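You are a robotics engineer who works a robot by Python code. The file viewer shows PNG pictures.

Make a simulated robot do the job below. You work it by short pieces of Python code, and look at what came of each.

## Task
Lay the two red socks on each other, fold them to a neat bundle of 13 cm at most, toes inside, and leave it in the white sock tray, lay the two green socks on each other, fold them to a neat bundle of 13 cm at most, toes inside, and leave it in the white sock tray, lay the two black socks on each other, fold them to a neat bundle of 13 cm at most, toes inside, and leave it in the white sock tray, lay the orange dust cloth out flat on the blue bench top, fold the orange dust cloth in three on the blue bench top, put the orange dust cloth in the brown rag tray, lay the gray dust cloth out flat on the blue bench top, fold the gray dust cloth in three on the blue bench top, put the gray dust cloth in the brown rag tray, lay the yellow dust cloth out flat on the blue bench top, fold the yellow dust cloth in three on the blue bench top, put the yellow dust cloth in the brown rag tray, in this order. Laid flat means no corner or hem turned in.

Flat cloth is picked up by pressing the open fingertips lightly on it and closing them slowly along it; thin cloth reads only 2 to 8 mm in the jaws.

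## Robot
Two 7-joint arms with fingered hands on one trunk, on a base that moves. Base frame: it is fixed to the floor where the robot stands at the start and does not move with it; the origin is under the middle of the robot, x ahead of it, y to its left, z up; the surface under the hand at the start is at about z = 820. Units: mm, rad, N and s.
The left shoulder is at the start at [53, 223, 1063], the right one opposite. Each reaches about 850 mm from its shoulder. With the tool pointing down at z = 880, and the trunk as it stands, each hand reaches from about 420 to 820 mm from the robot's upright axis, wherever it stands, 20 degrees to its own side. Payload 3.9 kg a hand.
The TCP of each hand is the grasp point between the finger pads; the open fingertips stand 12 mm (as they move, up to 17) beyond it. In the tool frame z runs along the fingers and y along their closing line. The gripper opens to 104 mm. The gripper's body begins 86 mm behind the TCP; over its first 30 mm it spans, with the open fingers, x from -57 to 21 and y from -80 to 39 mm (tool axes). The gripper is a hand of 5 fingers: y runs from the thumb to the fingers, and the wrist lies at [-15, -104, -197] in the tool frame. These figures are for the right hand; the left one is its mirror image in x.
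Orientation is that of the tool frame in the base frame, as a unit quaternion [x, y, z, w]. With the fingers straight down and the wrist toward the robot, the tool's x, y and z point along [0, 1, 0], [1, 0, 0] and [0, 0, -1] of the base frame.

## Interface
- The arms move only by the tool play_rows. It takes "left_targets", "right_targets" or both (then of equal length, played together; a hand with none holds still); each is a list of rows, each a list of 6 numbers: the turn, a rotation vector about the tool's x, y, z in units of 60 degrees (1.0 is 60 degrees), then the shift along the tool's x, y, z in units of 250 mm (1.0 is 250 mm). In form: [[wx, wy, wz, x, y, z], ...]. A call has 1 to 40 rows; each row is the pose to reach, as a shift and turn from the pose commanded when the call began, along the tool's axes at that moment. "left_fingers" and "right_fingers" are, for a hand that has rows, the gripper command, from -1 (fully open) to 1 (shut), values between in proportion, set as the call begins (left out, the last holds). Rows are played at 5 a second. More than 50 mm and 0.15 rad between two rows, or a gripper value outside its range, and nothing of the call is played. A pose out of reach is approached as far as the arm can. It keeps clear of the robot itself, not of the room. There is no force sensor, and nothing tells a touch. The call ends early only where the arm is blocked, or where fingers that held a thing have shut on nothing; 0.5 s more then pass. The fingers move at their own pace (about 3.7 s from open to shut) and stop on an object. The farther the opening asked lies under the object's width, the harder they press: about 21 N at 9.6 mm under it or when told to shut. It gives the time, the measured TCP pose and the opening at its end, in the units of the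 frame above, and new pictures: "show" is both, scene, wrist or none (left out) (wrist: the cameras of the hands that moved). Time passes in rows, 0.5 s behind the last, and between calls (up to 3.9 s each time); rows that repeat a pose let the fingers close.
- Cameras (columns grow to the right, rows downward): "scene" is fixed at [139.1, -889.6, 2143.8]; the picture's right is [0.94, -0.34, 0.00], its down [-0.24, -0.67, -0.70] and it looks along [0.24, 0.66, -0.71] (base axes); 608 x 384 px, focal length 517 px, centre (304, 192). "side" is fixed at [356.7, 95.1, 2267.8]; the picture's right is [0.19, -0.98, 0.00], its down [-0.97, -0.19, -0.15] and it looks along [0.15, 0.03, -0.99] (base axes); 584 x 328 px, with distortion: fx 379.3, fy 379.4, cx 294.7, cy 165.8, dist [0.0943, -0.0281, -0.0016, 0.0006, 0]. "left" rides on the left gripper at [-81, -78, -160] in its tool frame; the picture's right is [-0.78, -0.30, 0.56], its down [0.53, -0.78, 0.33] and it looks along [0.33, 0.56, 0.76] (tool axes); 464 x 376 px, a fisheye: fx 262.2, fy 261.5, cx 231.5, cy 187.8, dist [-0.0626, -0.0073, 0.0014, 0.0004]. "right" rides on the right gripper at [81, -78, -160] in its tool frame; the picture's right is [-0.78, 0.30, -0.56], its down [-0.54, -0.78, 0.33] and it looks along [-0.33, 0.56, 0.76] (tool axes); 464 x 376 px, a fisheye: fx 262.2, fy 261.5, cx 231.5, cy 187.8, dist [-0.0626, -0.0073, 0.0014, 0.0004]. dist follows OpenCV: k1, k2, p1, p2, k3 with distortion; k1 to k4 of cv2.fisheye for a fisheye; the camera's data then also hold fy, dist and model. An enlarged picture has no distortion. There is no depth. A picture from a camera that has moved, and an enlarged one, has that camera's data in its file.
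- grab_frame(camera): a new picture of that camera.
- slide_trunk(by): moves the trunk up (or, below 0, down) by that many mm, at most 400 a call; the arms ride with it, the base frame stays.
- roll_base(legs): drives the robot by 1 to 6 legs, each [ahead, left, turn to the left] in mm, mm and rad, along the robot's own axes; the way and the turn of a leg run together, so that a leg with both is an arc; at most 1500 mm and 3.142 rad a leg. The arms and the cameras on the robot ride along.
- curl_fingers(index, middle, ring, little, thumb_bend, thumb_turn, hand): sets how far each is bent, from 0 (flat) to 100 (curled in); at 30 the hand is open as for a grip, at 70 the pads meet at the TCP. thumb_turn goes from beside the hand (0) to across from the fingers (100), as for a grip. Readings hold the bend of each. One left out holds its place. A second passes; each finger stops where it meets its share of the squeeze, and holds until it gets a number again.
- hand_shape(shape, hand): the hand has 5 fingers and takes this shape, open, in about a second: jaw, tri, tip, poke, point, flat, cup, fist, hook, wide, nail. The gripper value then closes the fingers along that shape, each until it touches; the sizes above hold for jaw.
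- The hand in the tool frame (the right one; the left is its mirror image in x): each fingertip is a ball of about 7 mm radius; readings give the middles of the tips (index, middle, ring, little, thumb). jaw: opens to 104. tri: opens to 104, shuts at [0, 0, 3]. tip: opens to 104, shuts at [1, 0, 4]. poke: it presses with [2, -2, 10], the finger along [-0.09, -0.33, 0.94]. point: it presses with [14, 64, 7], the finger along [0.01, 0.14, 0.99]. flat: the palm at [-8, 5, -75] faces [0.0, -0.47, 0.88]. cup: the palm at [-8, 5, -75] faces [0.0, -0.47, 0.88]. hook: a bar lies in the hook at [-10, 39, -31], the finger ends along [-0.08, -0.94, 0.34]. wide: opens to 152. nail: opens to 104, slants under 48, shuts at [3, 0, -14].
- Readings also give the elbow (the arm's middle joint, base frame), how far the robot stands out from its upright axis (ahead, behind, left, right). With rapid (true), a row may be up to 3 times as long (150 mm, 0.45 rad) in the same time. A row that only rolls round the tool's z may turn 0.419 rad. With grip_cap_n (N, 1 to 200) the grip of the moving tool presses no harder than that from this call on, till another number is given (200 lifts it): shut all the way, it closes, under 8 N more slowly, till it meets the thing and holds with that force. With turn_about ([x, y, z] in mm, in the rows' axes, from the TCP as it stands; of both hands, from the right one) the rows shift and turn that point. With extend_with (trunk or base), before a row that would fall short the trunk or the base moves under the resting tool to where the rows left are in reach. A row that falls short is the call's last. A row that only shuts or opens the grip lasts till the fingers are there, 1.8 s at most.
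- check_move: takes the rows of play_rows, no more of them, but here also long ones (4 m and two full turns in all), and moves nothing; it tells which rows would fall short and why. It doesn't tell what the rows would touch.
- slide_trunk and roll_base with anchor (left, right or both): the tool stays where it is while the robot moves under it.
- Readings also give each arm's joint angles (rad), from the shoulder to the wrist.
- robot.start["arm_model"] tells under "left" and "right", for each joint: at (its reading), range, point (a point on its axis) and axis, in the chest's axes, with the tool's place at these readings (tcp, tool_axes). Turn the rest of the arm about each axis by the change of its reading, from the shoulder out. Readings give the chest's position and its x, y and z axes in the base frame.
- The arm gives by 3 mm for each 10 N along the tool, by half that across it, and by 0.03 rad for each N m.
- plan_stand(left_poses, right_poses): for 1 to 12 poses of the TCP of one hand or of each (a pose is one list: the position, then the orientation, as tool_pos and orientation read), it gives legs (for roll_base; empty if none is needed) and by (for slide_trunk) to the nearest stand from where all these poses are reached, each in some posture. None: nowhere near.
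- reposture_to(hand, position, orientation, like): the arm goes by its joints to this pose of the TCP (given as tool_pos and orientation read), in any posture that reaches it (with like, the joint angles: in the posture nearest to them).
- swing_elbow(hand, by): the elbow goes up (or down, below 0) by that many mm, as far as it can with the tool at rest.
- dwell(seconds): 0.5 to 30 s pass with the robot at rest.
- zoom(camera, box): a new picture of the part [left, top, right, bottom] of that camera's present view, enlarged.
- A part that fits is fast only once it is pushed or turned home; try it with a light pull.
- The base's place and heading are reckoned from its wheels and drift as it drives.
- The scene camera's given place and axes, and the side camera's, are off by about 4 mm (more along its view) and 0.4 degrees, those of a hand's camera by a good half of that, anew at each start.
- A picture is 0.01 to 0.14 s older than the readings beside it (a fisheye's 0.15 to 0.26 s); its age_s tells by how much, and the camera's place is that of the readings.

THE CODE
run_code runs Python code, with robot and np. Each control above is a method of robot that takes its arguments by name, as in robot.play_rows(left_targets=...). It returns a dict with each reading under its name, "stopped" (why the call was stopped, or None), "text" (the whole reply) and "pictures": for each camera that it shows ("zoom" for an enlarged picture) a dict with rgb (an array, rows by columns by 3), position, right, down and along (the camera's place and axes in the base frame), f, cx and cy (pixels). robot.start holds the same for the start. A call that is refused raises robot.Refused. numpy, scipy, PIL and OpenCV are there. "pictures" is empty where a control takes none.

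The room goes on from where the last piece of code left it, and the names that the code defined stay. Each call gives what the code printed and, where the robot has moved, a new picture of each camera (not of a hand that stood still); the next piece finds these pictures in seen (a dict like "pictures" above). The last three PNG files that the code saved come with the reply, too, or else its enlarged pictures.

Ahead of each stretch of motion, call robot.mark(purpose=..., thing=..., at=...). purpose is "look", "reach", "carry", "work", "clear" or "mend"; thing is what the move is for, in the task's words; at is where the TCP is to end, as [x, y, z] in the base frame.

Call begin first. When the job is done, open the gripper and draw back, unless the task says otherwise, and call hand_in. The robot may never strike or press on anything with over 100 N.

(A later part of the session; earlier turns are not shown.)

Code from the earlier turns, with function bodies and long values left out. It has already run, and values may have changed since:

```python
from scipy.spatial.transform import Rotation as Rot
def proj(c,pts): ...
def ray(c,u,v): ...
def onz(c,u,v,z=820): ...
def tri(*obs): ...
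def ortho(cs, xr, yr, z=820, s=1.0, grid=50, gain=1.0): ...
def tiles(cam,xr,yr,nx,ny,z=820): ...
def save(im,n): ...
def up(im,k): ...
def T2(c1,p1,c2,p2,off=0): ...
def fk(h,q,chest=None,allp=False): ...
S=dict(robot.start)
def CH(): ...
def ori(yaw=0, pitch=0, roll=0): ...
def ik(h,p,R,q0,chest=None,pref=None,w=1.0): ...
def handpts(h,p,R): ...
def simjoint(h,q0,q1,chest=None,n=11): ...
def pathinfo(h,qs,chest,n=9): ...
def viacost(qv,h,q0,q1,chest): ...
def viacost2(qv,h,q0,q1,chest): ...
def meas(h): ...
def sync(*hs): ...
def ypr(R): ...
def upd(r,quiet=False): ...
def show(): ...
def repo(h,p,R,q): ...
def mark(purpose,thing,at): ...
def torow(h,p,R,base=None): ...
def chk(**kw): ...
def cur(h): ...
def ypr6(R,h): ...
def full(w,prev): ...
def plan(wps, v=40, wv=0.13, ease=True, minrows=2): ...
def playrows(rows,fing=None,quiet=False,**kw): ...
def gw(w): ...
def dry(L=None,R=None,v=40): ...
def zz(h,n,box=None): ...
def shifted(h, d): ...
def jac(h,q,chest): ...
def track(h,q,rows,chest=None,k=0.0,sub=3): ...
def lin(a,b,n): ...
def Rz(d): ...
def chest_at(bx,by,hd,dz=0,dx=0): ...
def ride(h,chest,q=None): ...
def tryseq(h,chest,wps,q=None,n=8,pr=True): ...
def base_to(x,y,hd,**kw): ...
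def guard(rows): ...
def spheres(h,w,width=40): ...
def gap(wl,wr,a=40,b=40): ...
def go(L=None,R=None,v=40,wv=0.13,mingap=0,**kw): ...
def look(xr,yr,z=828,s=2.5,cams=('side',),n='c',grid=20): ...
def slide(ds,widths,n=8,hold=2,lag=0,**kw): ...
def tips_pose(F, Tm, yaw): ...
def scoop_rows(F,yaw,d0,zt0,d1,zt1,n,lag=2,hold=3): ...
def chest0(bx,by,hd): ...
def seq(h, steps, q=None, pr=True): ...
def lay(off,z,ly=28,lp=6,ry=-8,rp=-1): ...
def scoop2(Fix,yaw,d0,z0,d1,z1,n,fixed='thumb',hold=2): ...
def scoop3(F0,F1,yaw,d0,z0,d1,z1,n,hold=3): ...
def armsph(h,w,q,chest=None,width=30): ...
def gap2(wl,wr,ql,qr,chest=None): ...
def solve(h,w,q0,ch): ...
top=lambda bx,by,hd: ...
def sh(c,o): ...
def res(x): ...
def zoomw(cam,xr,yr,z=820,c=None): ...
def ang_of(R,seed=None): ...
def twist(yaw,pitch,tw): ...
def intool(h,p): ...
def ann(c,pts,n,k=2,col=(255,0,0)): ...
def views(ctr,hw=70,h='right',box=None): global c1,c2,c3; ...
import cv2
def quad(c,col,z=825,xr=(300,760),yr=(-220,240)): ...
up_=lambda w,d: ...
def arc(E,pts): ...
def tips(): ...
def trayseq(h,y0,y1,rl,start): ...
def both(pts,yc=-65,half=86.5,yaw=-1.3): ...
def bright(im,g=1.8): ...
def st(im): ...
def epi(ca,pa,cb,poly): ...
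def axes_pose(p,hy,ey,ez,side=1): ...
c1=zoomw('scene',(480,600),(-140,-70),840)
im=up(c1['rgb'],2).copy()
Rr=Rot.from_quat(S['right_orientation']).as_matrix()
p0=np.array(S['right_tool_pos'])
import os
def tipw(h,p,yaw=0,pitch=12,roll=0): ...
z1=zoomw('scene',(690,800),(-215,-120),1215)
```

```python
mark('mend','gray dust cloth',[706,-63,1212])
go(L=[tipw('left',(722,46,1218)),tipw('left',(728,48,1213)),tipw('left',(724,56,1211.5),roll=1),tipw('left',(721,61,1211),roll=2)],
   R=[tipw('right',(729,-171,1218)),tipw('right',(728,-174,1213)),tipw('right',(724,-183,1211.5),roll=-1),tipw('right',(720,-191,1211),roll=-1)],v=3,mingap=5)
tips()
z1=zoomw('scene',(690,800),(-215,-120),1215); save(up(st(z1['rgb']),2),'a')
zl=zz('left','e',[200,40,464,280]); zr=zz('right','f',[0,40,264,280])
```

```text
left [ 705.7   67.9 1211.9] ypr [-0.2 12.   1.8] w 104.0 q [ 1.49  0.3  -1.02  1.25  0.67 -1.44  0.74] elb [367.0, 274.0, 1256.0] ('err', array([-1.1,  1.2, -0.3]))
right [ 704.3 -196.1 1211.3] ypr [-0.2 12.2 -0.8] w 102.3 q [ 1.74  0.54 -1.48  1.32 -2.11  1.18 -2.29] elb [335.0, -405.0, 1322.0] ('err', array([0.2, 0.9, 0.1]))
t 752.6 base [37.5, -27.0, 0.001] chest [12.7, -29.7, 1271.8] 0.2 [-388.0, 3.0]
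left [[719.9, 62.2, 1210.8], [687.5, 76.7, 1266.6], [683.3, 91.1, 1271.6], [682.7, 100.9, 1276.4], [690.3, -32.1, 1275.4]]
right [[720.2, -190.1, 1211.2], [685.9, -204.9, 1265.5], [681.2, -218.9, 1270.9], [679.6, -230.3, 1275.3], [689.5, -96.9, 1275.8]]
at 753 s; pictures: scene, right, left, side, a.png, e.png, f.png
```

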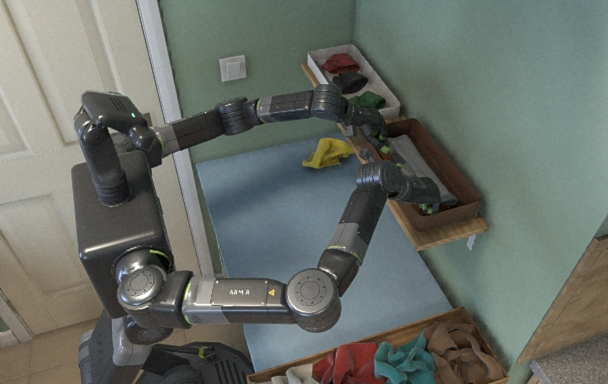

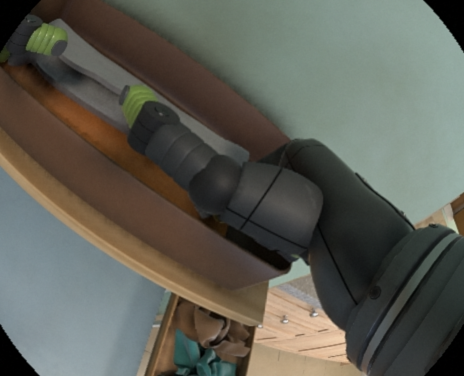

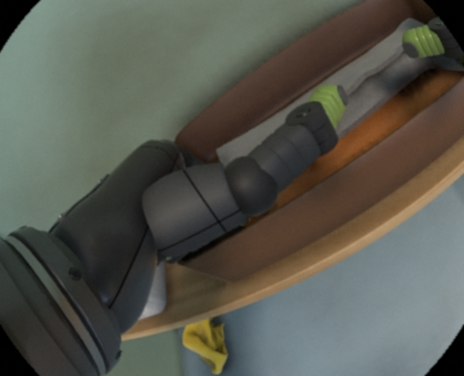

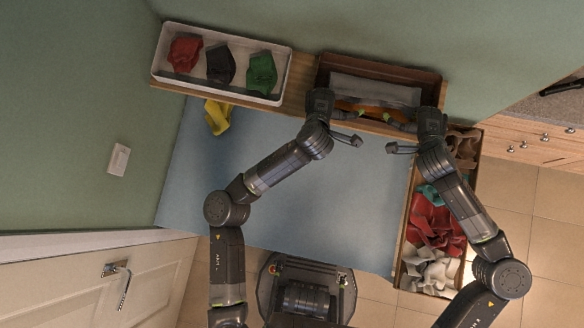

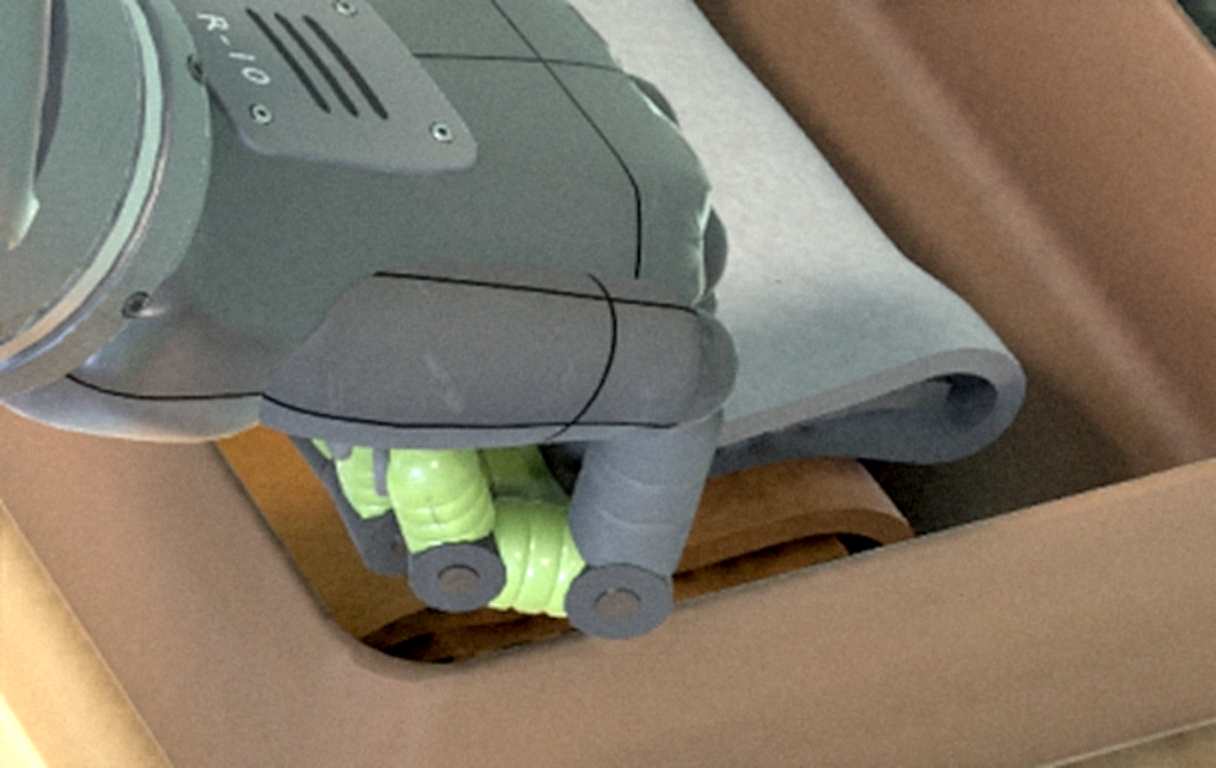

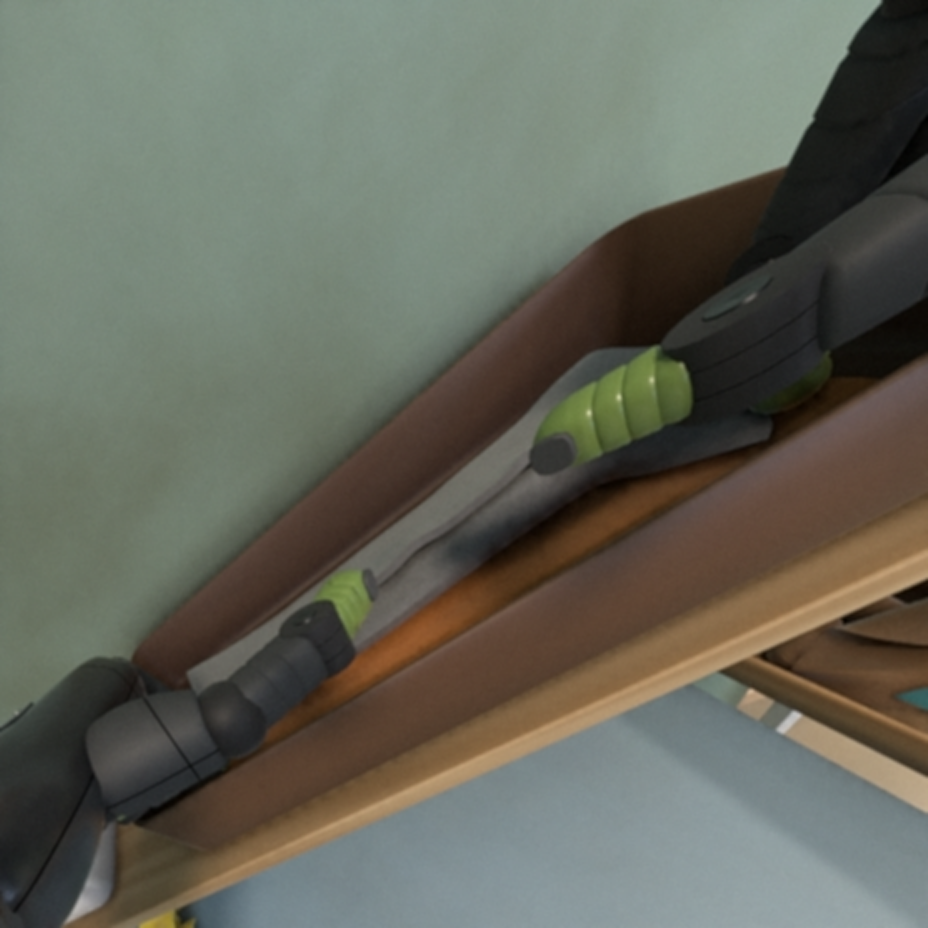

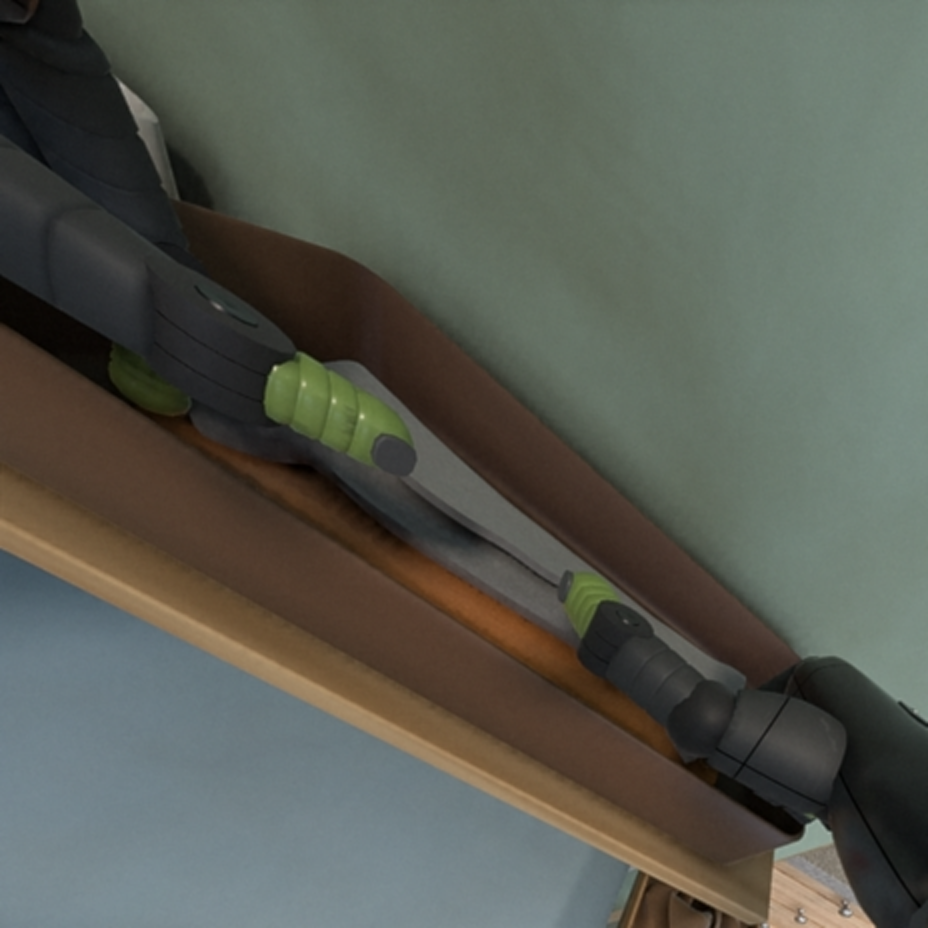

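```python
mark('clear','gray dust cloth',[630,-65,1300])
go(L=[tipw('left',(720,61,1240)),tipw('left',(705,60,1275)),tipw('left',(640,60,1300))],
   R=[tipw('right',(720,-190,1240)),tipw('right',(705,-190,1275)),tipw('right',(640,-190,1300))],v=[12,18,25],mingap=5)
ims=look((680,840),(-220,90),z=1210,s=3.5,cams=('side','scene','left','right'),n='z',grid=20)
save(np.vstack([ims[0],ims[1]]),'a'); save(np.vstack([ims[2],ims[3]]),'b'); os.remove('z.png')
```

```text
left [ 624.6   66.1 1301.4] ypr [-0.1 11.9  0.2] w 104.0 q [ 1.59  0.36 -0.93  1.51  0.78 -1.72  0.83] elb [361.0, 294.0, 1293.0] ('err', array([-1.2,  0.4,  0.4]))
right [ 623.3 -195.1 1299.9] ypr [-0.1 12.2  0. ] w 102.3 q [ 1.89  0.65 -1.41  1.58 -2.    1.4  -2.22] elb [306.0, -435.0, 1364.0] ('err', array([-0.8,  0.9, -0.2]))
t 755.6 base [37.5, -27.0, 0.001] chest [12.0, -29.7, 1274.3] 0.1 [-388.0, 3.0]
at 756 s; pictures: scene, right, left, side, a.png, b.png
```

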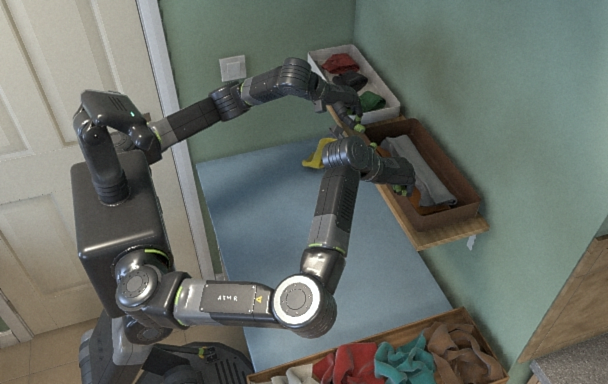

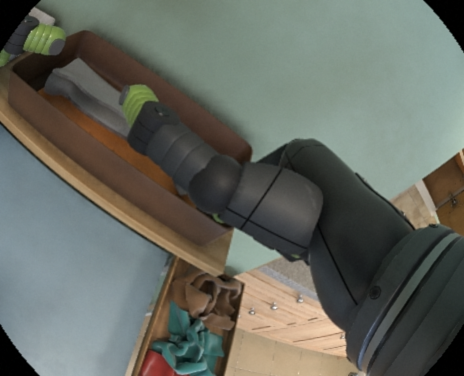

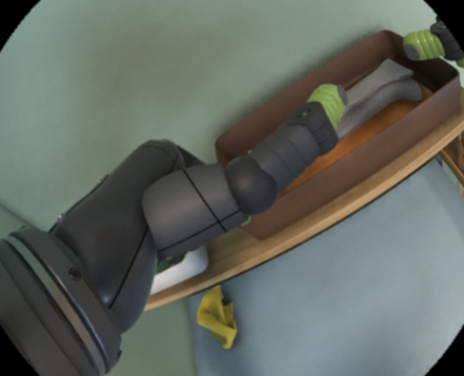

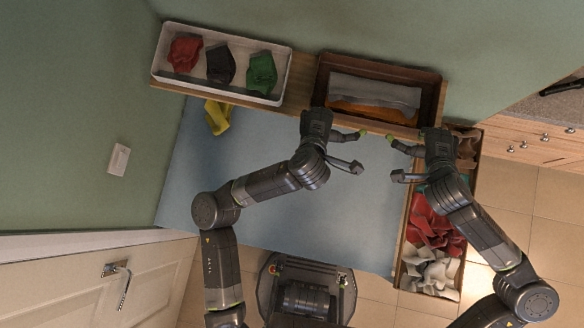

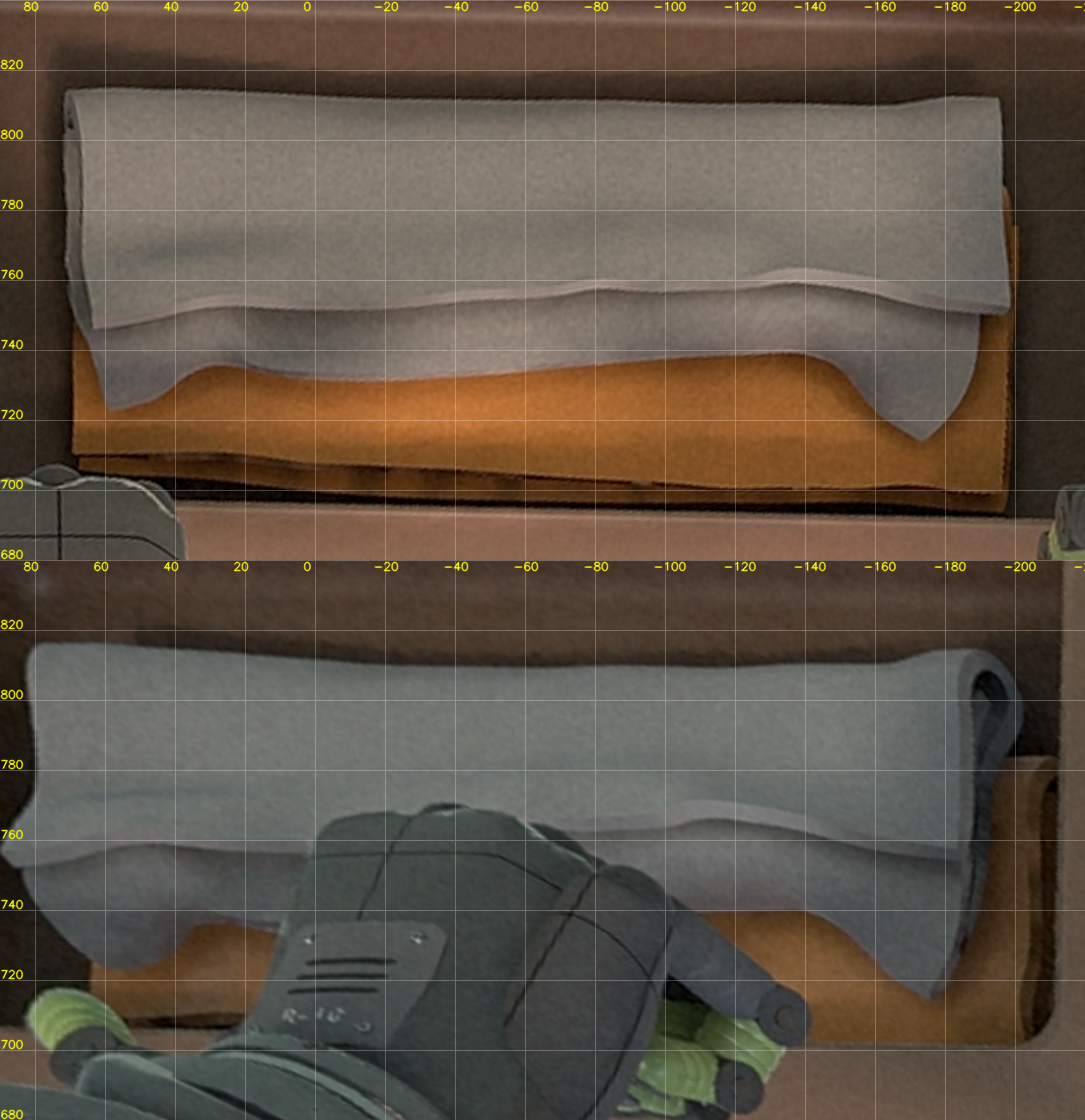

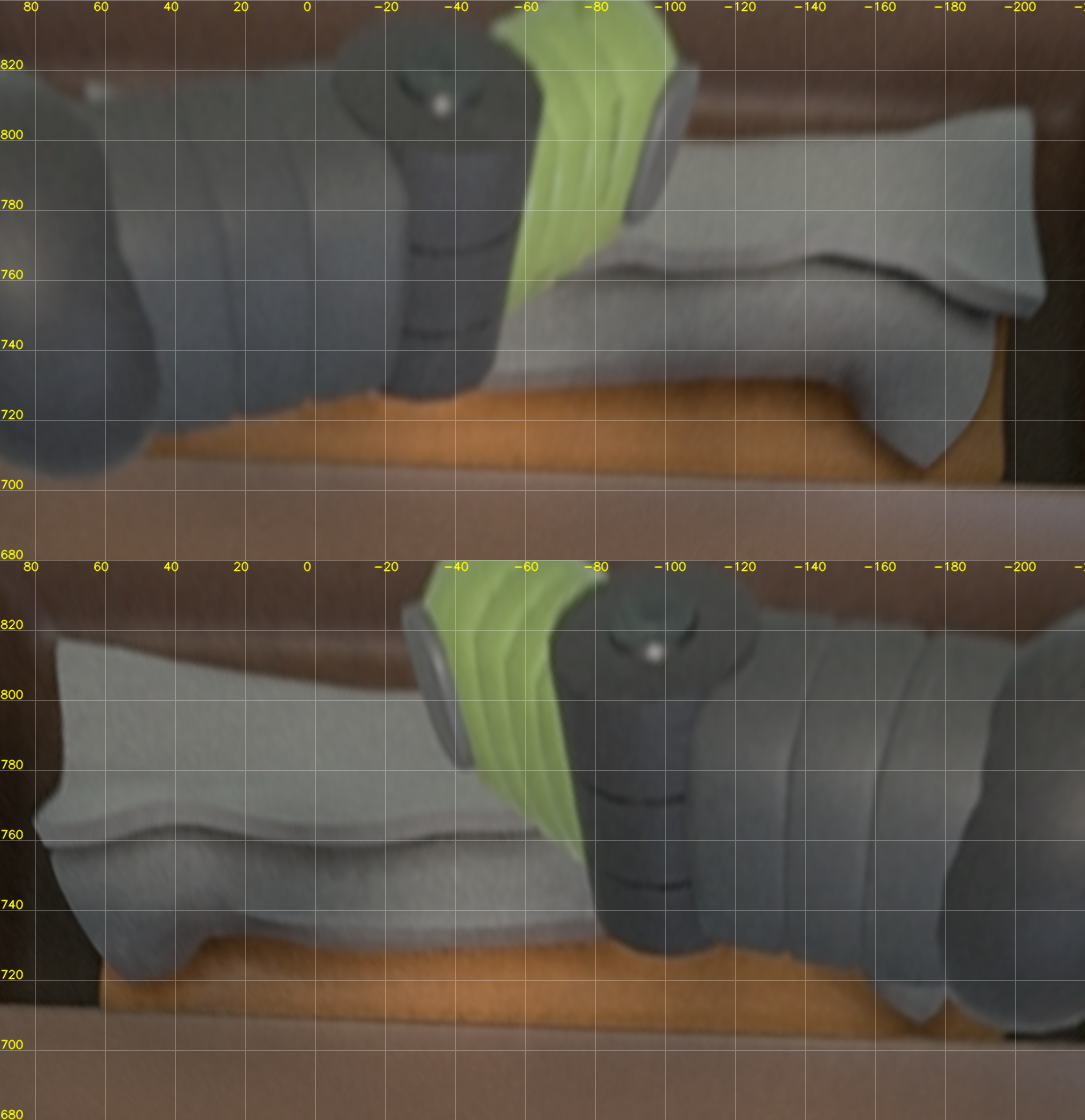

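```python
mark('mend','gray dust cloth',[703,-63,1207])
go(L=[tipw('left',(712,52,1275),pitch=8),tipw('left',(722,50,1235),pitch=6),tipw('left',(725,49,1219),pitch=5),tipw('left',(733,49,1212),pitch=5,roll=1),tipw('left',(735,49,1207.5),pitch=5,roll=2)],
   R=[tipw('right',(712,-178,1275),pitch=8),tipw('right',(725,-173,1235),pitch=6),tipw('right',(726,-172,1219),pitch=5),tipw('right',(727,-172,1212),pitch=5,roll=-1),tipw('right',(727,-172,1207),pitch=5,roll=-2)],v=[25,16,8,4,3],mingap=3)
tips()
z1=zoomw('scene',(690,800),(-215,-120),1215); save(up(st(z1['rgb']),2),'a')
zl=zz('left','e',[300,40,464,200]); zr=zz('right','f',[0,40,164,200])
```

```text
left [ 720.1   55.1 1211. ] ypr [-0.2  5.1  1.7] w 103.6 q [ 1.54  0.17 -0.99  0.98  0.72 -1.45  0.62] elb [375.0, 232.0, 1275.0] ('err', array([-0.9,  0.5,  0.6]))
right [ 711.1 -176.7 1210.5] ypr [ 0.1  5.4 -2.1] w 102.3 q [ 1.75  0.41 -1.48  1.12 -2.    1.25 -2.4 ] elb [352.0, -365.0, 1333.0] ('err', array([-0.2,  1.2,  1.3]))
t 759.5 base [37.5, -27.0, 0.001] chest [12.3, -29.6, 1274.4] 0.2 [-388.0, 3.0]
left [[734.1, 49.4, 1208.2], [708.6, 64.0, 1267.5], [705.0, 78.3, 1272.9], [704.9, 88.1, 1277.7], [712.9, -44.9, 1276.0]]
right [[726.8, -170.8, 1208.3], [699.2, -184.2, 1266.7], [695.3, -198.1, 1272.9], [694.3, -209.5, 1277.8], [703.8, -76.1, 1274.1]]
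at 760 s; pictures: scene, right, left, side, a.png, e.png, f.png
```

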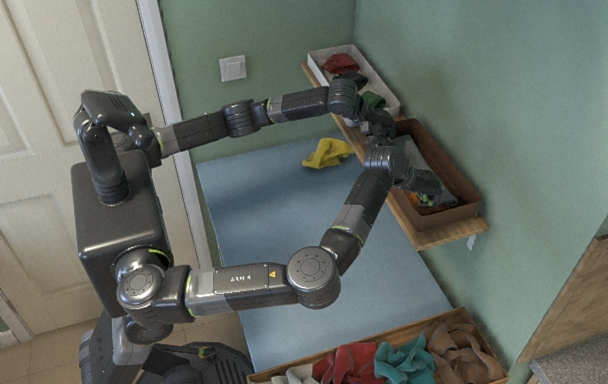

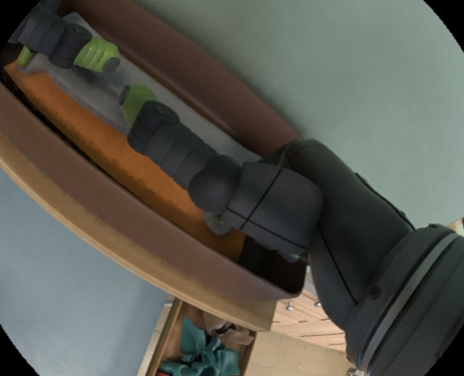

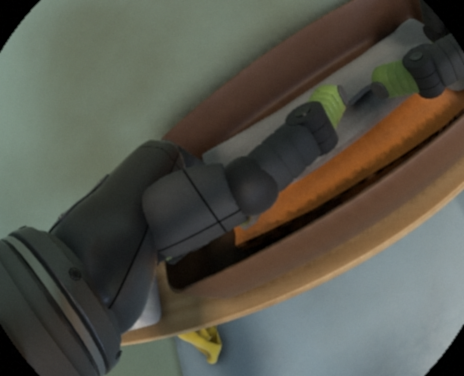

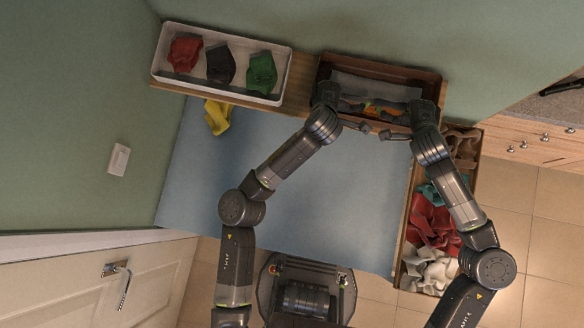

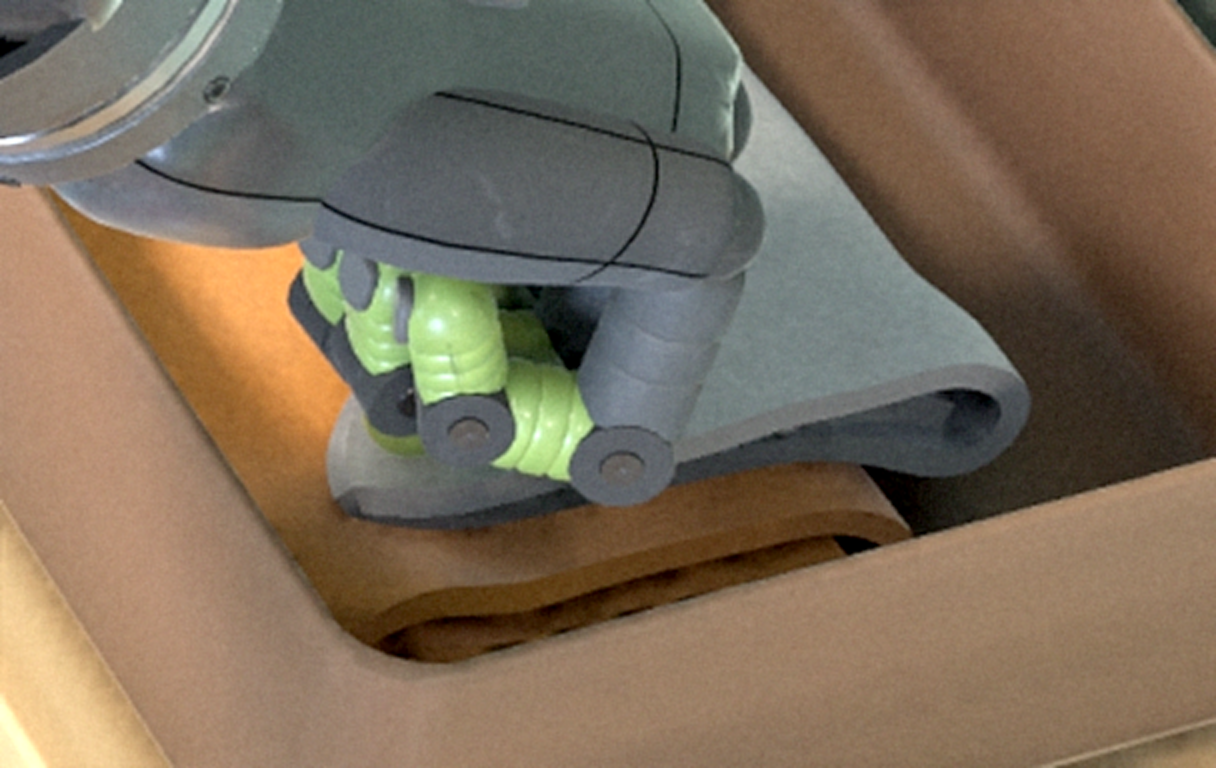

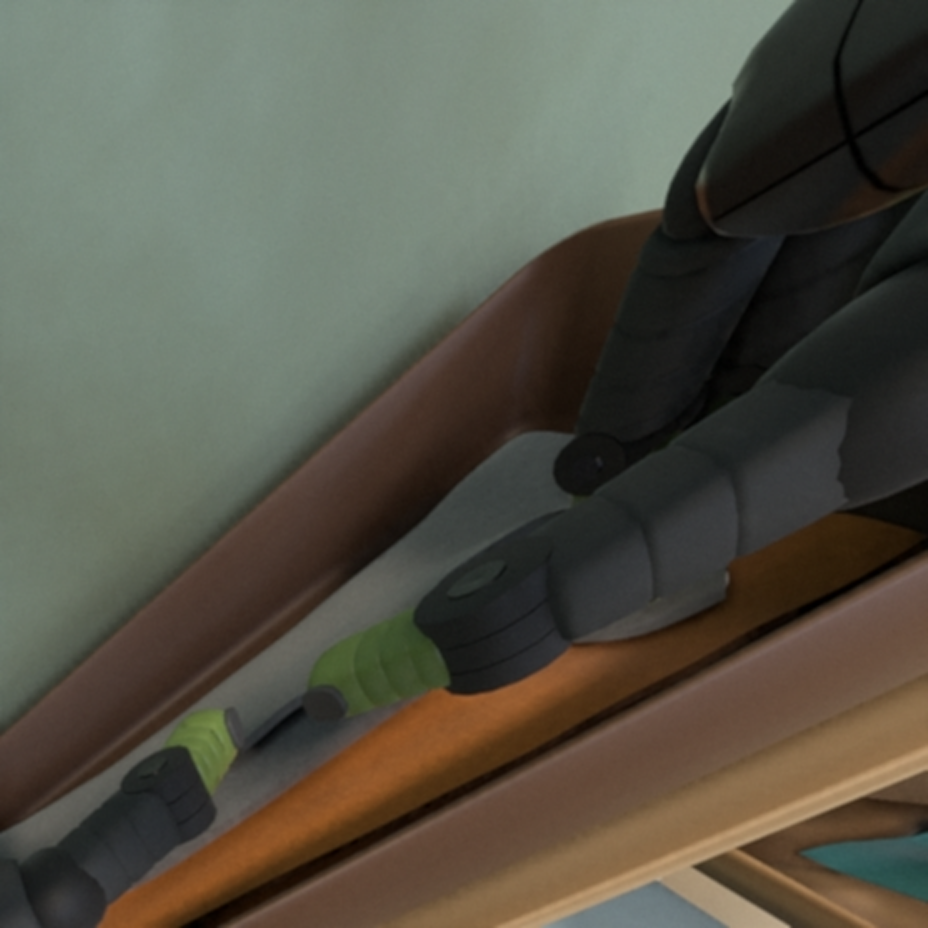

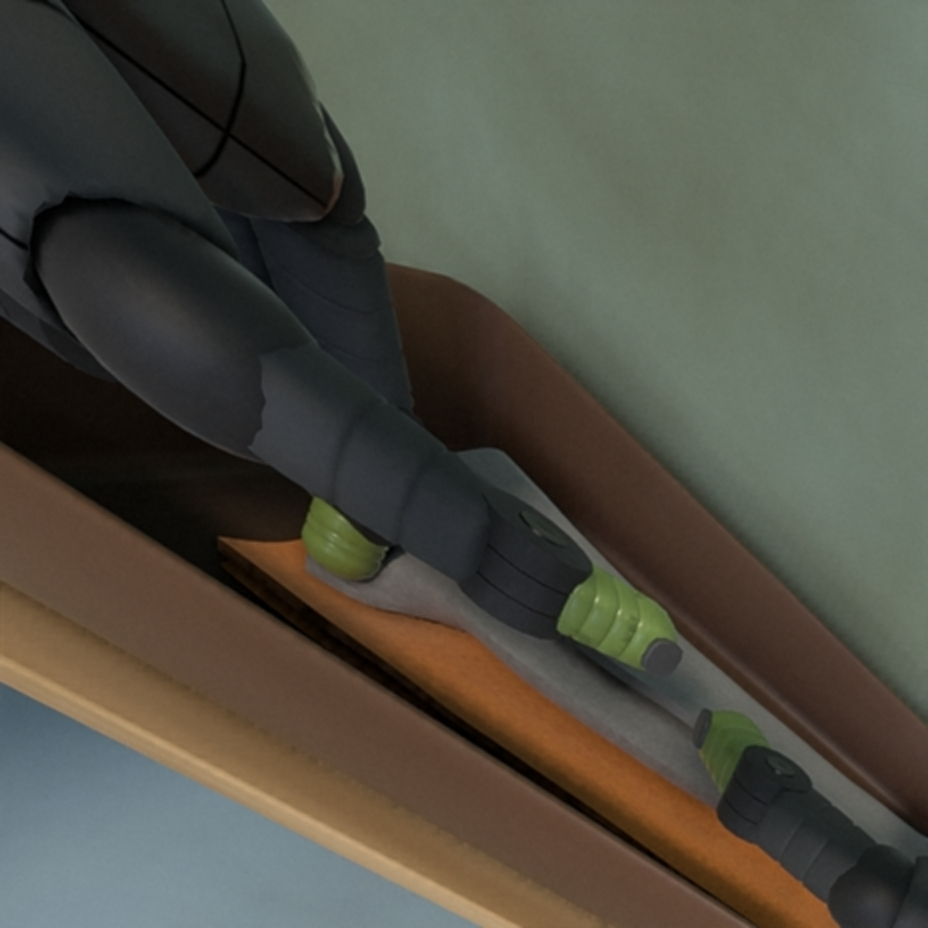

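```python
go(L=[tipw('left',(734,50,1206),pitch=5,roll=2),tipw('left',(724,59,1206),pitch=5,roll=5)],
   R=[tipw('right',(726,-173,1205.5),pitch=5,roll=-2),tipw('right',(717,-187,1205.5),pitch=5,roll=-5)],v=2.5,mingap=3)
tips()
ims=look((680,840),(-220,90),z=1210,s=3.5,cams=('side','scene'),n='a',grid=20); save(np.vstack(ims),'a')
zl=zz('left','e',[280,40,464,220]); zr=zz('right','f',[0,40,184,220])
```

```text
left [ 709.6   65.7 1208.9] ypr [-0.2  5.2  4.7] w 103.6 q [ 1.55  0.21 -1.04  1.06  0.74 -1.48  0.64] elb [374.0, 246.0, 1275.0] ('err', array([-0.4,  1.3, -0.3]))
right [ 700.9 -190.3 1209.4] ypr [ 0.2  5.1 -4.8] w 102.3 q [ 1.77  0.45 -1.5   1.18 -2.02  1.28 -2.4 ] elb [346.0, -377.0, 1333.0] ('err', array([-0.4,  2.5,  1.3]))
t 761.8 base [37.5, -27.0, 0.001] chest [12.6, -29.2, 1271.9] 0.2 [-388.0, 3.0]
left [[723.6, 60.2, 1205.8], [698.0, 71.6, 1265.8], [694.4, 85.6, 1271.9], [694.3, 95.1, 1277.2], [702.3, -37.5, 1268.6]]
right [[717.2, -184.2, 1207.1], [689.3, -195.2, 1265.9], [685.4, -208.8, 1272.8], [684.5, -219.9, 1278.2], [693.6, -86.8, 1268.2]]
at 762 s; pictures: scene, right, left, side, a.png, e.png, f.png
```

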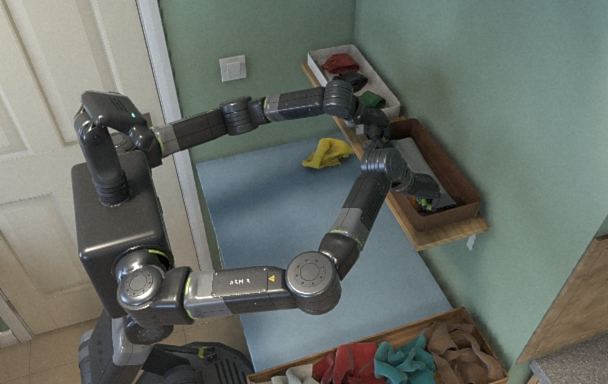

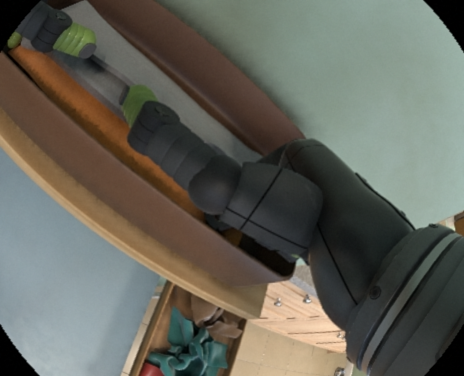

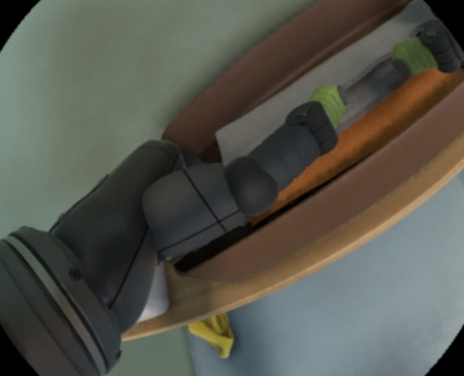

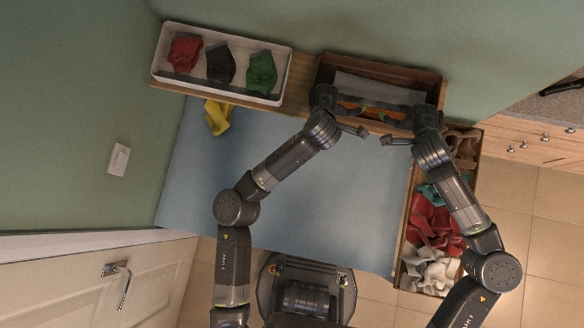

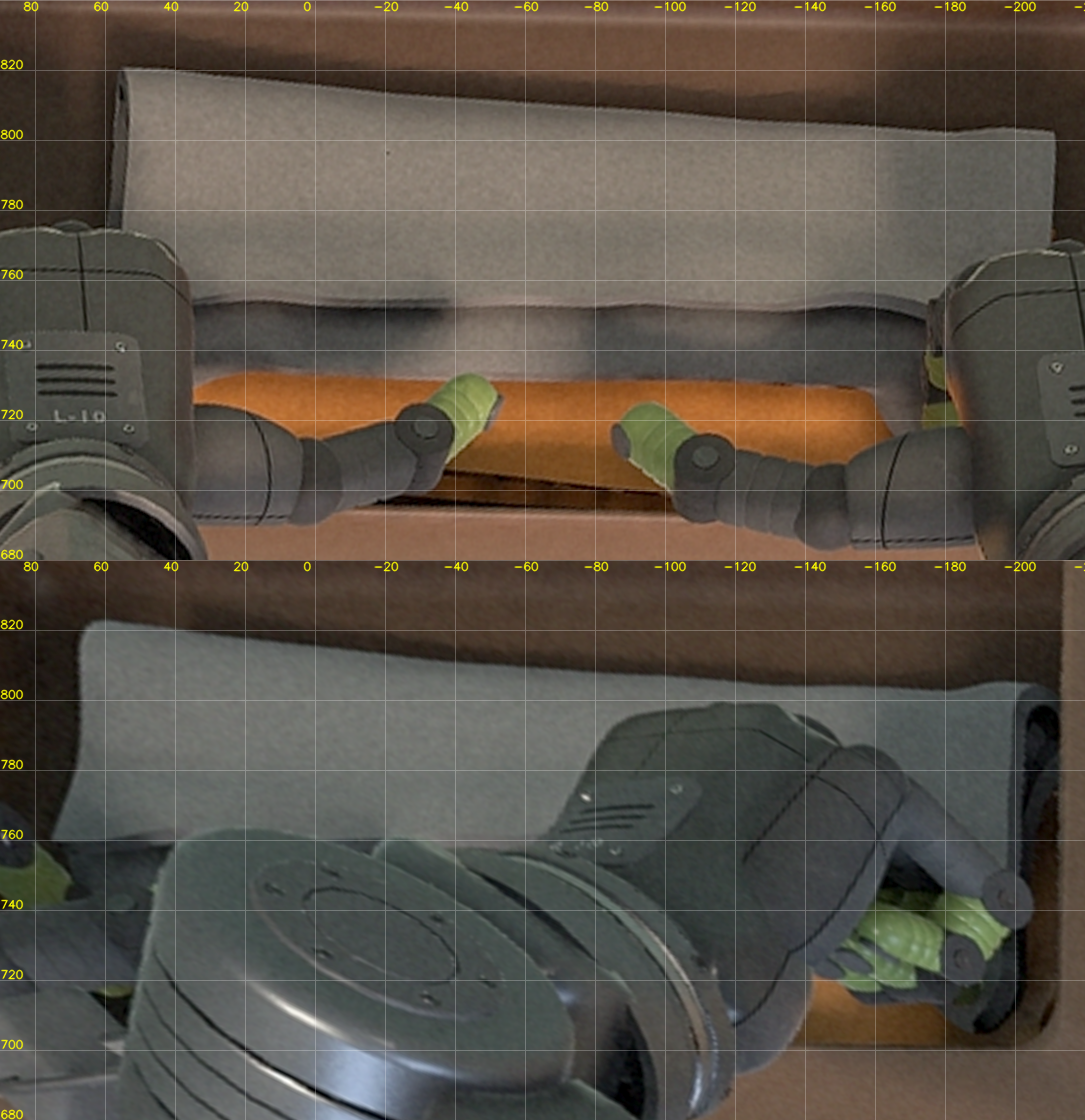

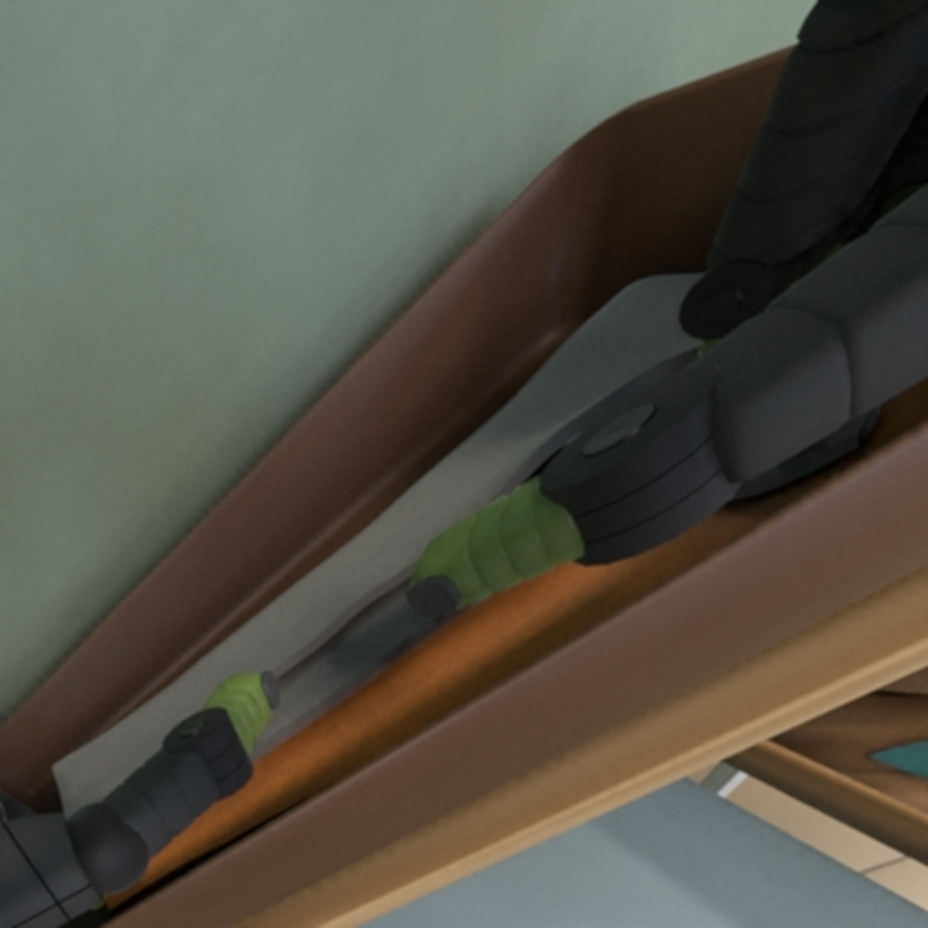

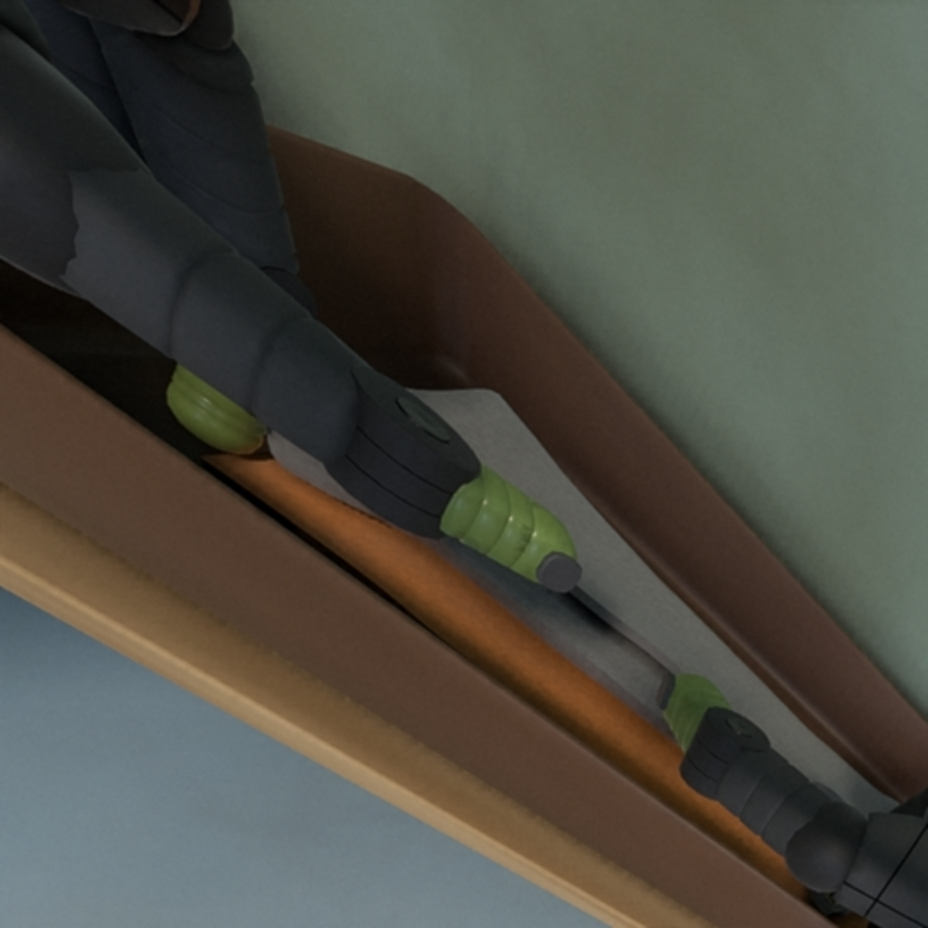

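```python
go(L=[tipw('left',(720,52,1220),pitch=5,roll=1),tipw('left',(722,34,1222),pitch=5,roll=-3),tipw('left',(730,33,1213),pitch=5,roll=-3),tipw('left',(735,33,1206),pitch=5,roll=-3),tipw('left',(735,33,1202.5),pitch=5,roll=-3)],v=[8,10,5,4,2],mingap=2)
tips()
zr=zz('right','f',[0,10,120,130])
look((680,840),(-220,90),z=1210,s=3.5,cams=('side',),n='a',grid=20);
```

```text
left [ 720.3   39.8 1206.7] ypr [-0.3  5.  -3. ] w 103.6 q [ 1.53  0.17 -0.98  0.98  0.76 -1.41  0.66] elb [375.0, 232.0, 1270.0] ('err', array([-0.7,  1. ,  1.8]))
right [ 700.5 -190.7 1209.6] ypr [ 0.2  5.1 -4.8] w 102.3 q [ 1.77  0.45 -1.5   1.18 -2.02  1.28 -2.4 ] elb [346.0, -377.0, 1333.0] ('err', array([-0.8,  2.1,  1.5]))
t 764.2 base [37.5, -27.0, 0.001] chest [12.1, -29.4, 1271.9] 0.1 [-388.0, 3.0]
left [[733.6, 34.3, 1204.0], [709.0, 53.3, 1262.3], [705.4, 68.0, 1266.5], [705.4, 78.2, 1270.5], [713.1, -54.5, 1279.7]]
right [[716.8, -184.6, 1207.3], [688.9, -195.6, 1266.1], [685.0, -209.2, 1273.0], [684.1, -220.3, 1278.4], [693.2, -87.2, 1268.4]]
at 764 s; pictures: scene, left, side, f.png, a.png
```

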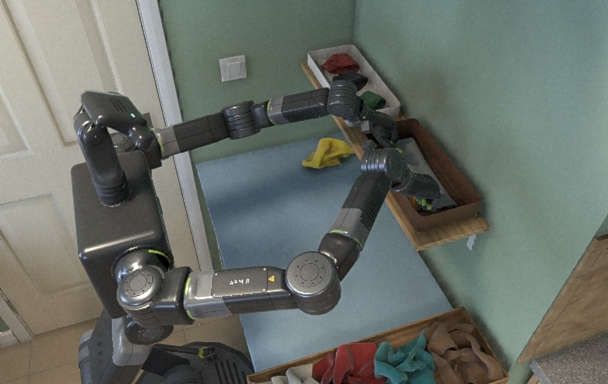

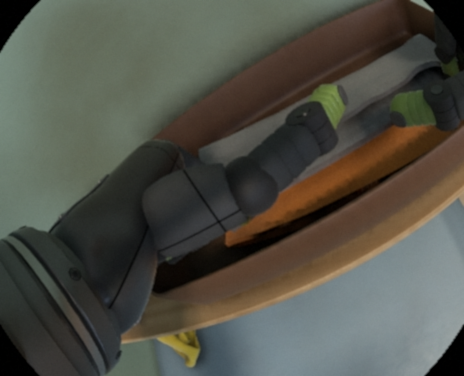

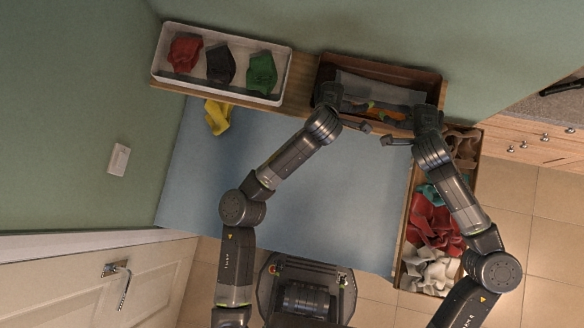

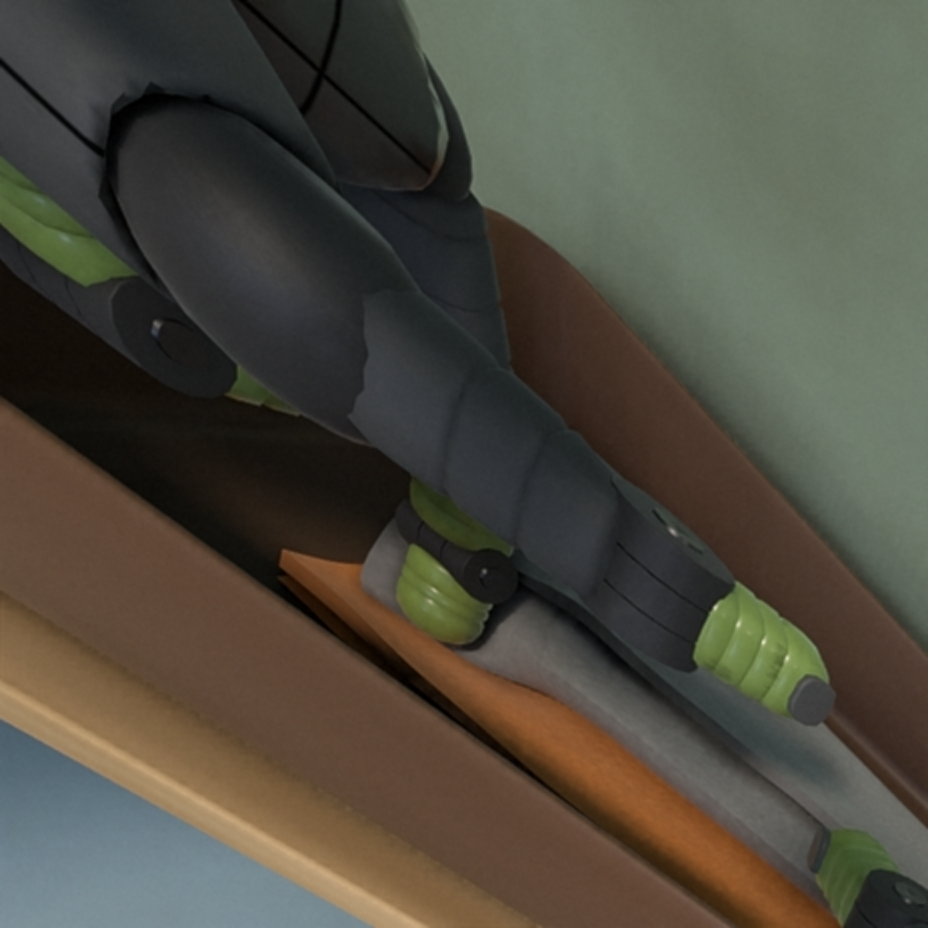

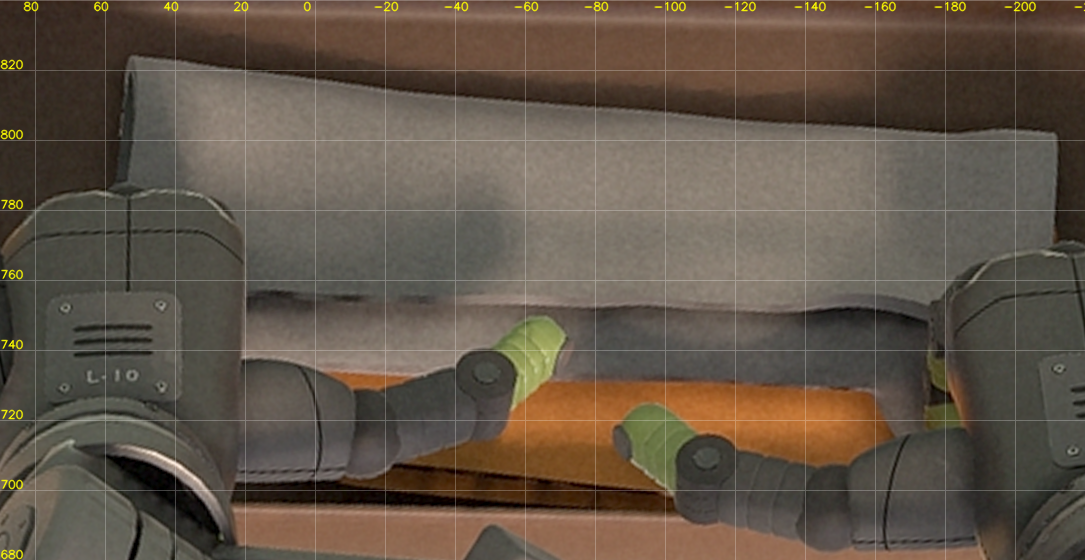

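```python
go(L=[tipw('left',(728,46,1202.5),pitch=5,roll=2)],v=2,mingap=2)
tips()
zr=zz('right','f',[0,10,150,160])
look((680,840),(-220,90),z=1210,s=3.5,cams=('side',),n='a',grid=20);
```

```text
left [ 713.9   52.2 1205.8] ypr [-0.2  5.2  1.8] w 103.3 q [ 1.53  0.18 -1.01  1.03  0.73 -1.46  0.65] elb [375.0, 237.0, 1271.0] ('err', array([-0.8,  1. ,  0.2]))
right [ 700.6 -190.5 1209.5] ypr [ 0.2  5.1 -4.8] w 102.3 q [ 1.77  0.45 -1.5   1.18 -2.02  1.28 -2.4 ] elb [346.0, -377.0, 1333.0] ('err', array([-0.7,  2.3,  1.4]))
t 766.4 base [37.5, -27.0, 0.001] chest [12.2, -29.5, 1271.9] 0.2 [-388.0, 3.0]
left [[728.1, 46.0, 1202.6], [702.3, 61.0, 1262.3], [698.7, 75.3, 1267.7], [698.6, 85.1, 1272.5], [706.6, -47.9, 1270.7]]
right [[716.9, -184.4, 1207.2], [689.0, -195.4, 1266.0], [685.1, -209.0, 1272.9], [684.2, -220.1, 1278.3], [693.3, -87.0, 1268.3]]
at 766 s; pictures: scene, left, side, f.png, a.png
```

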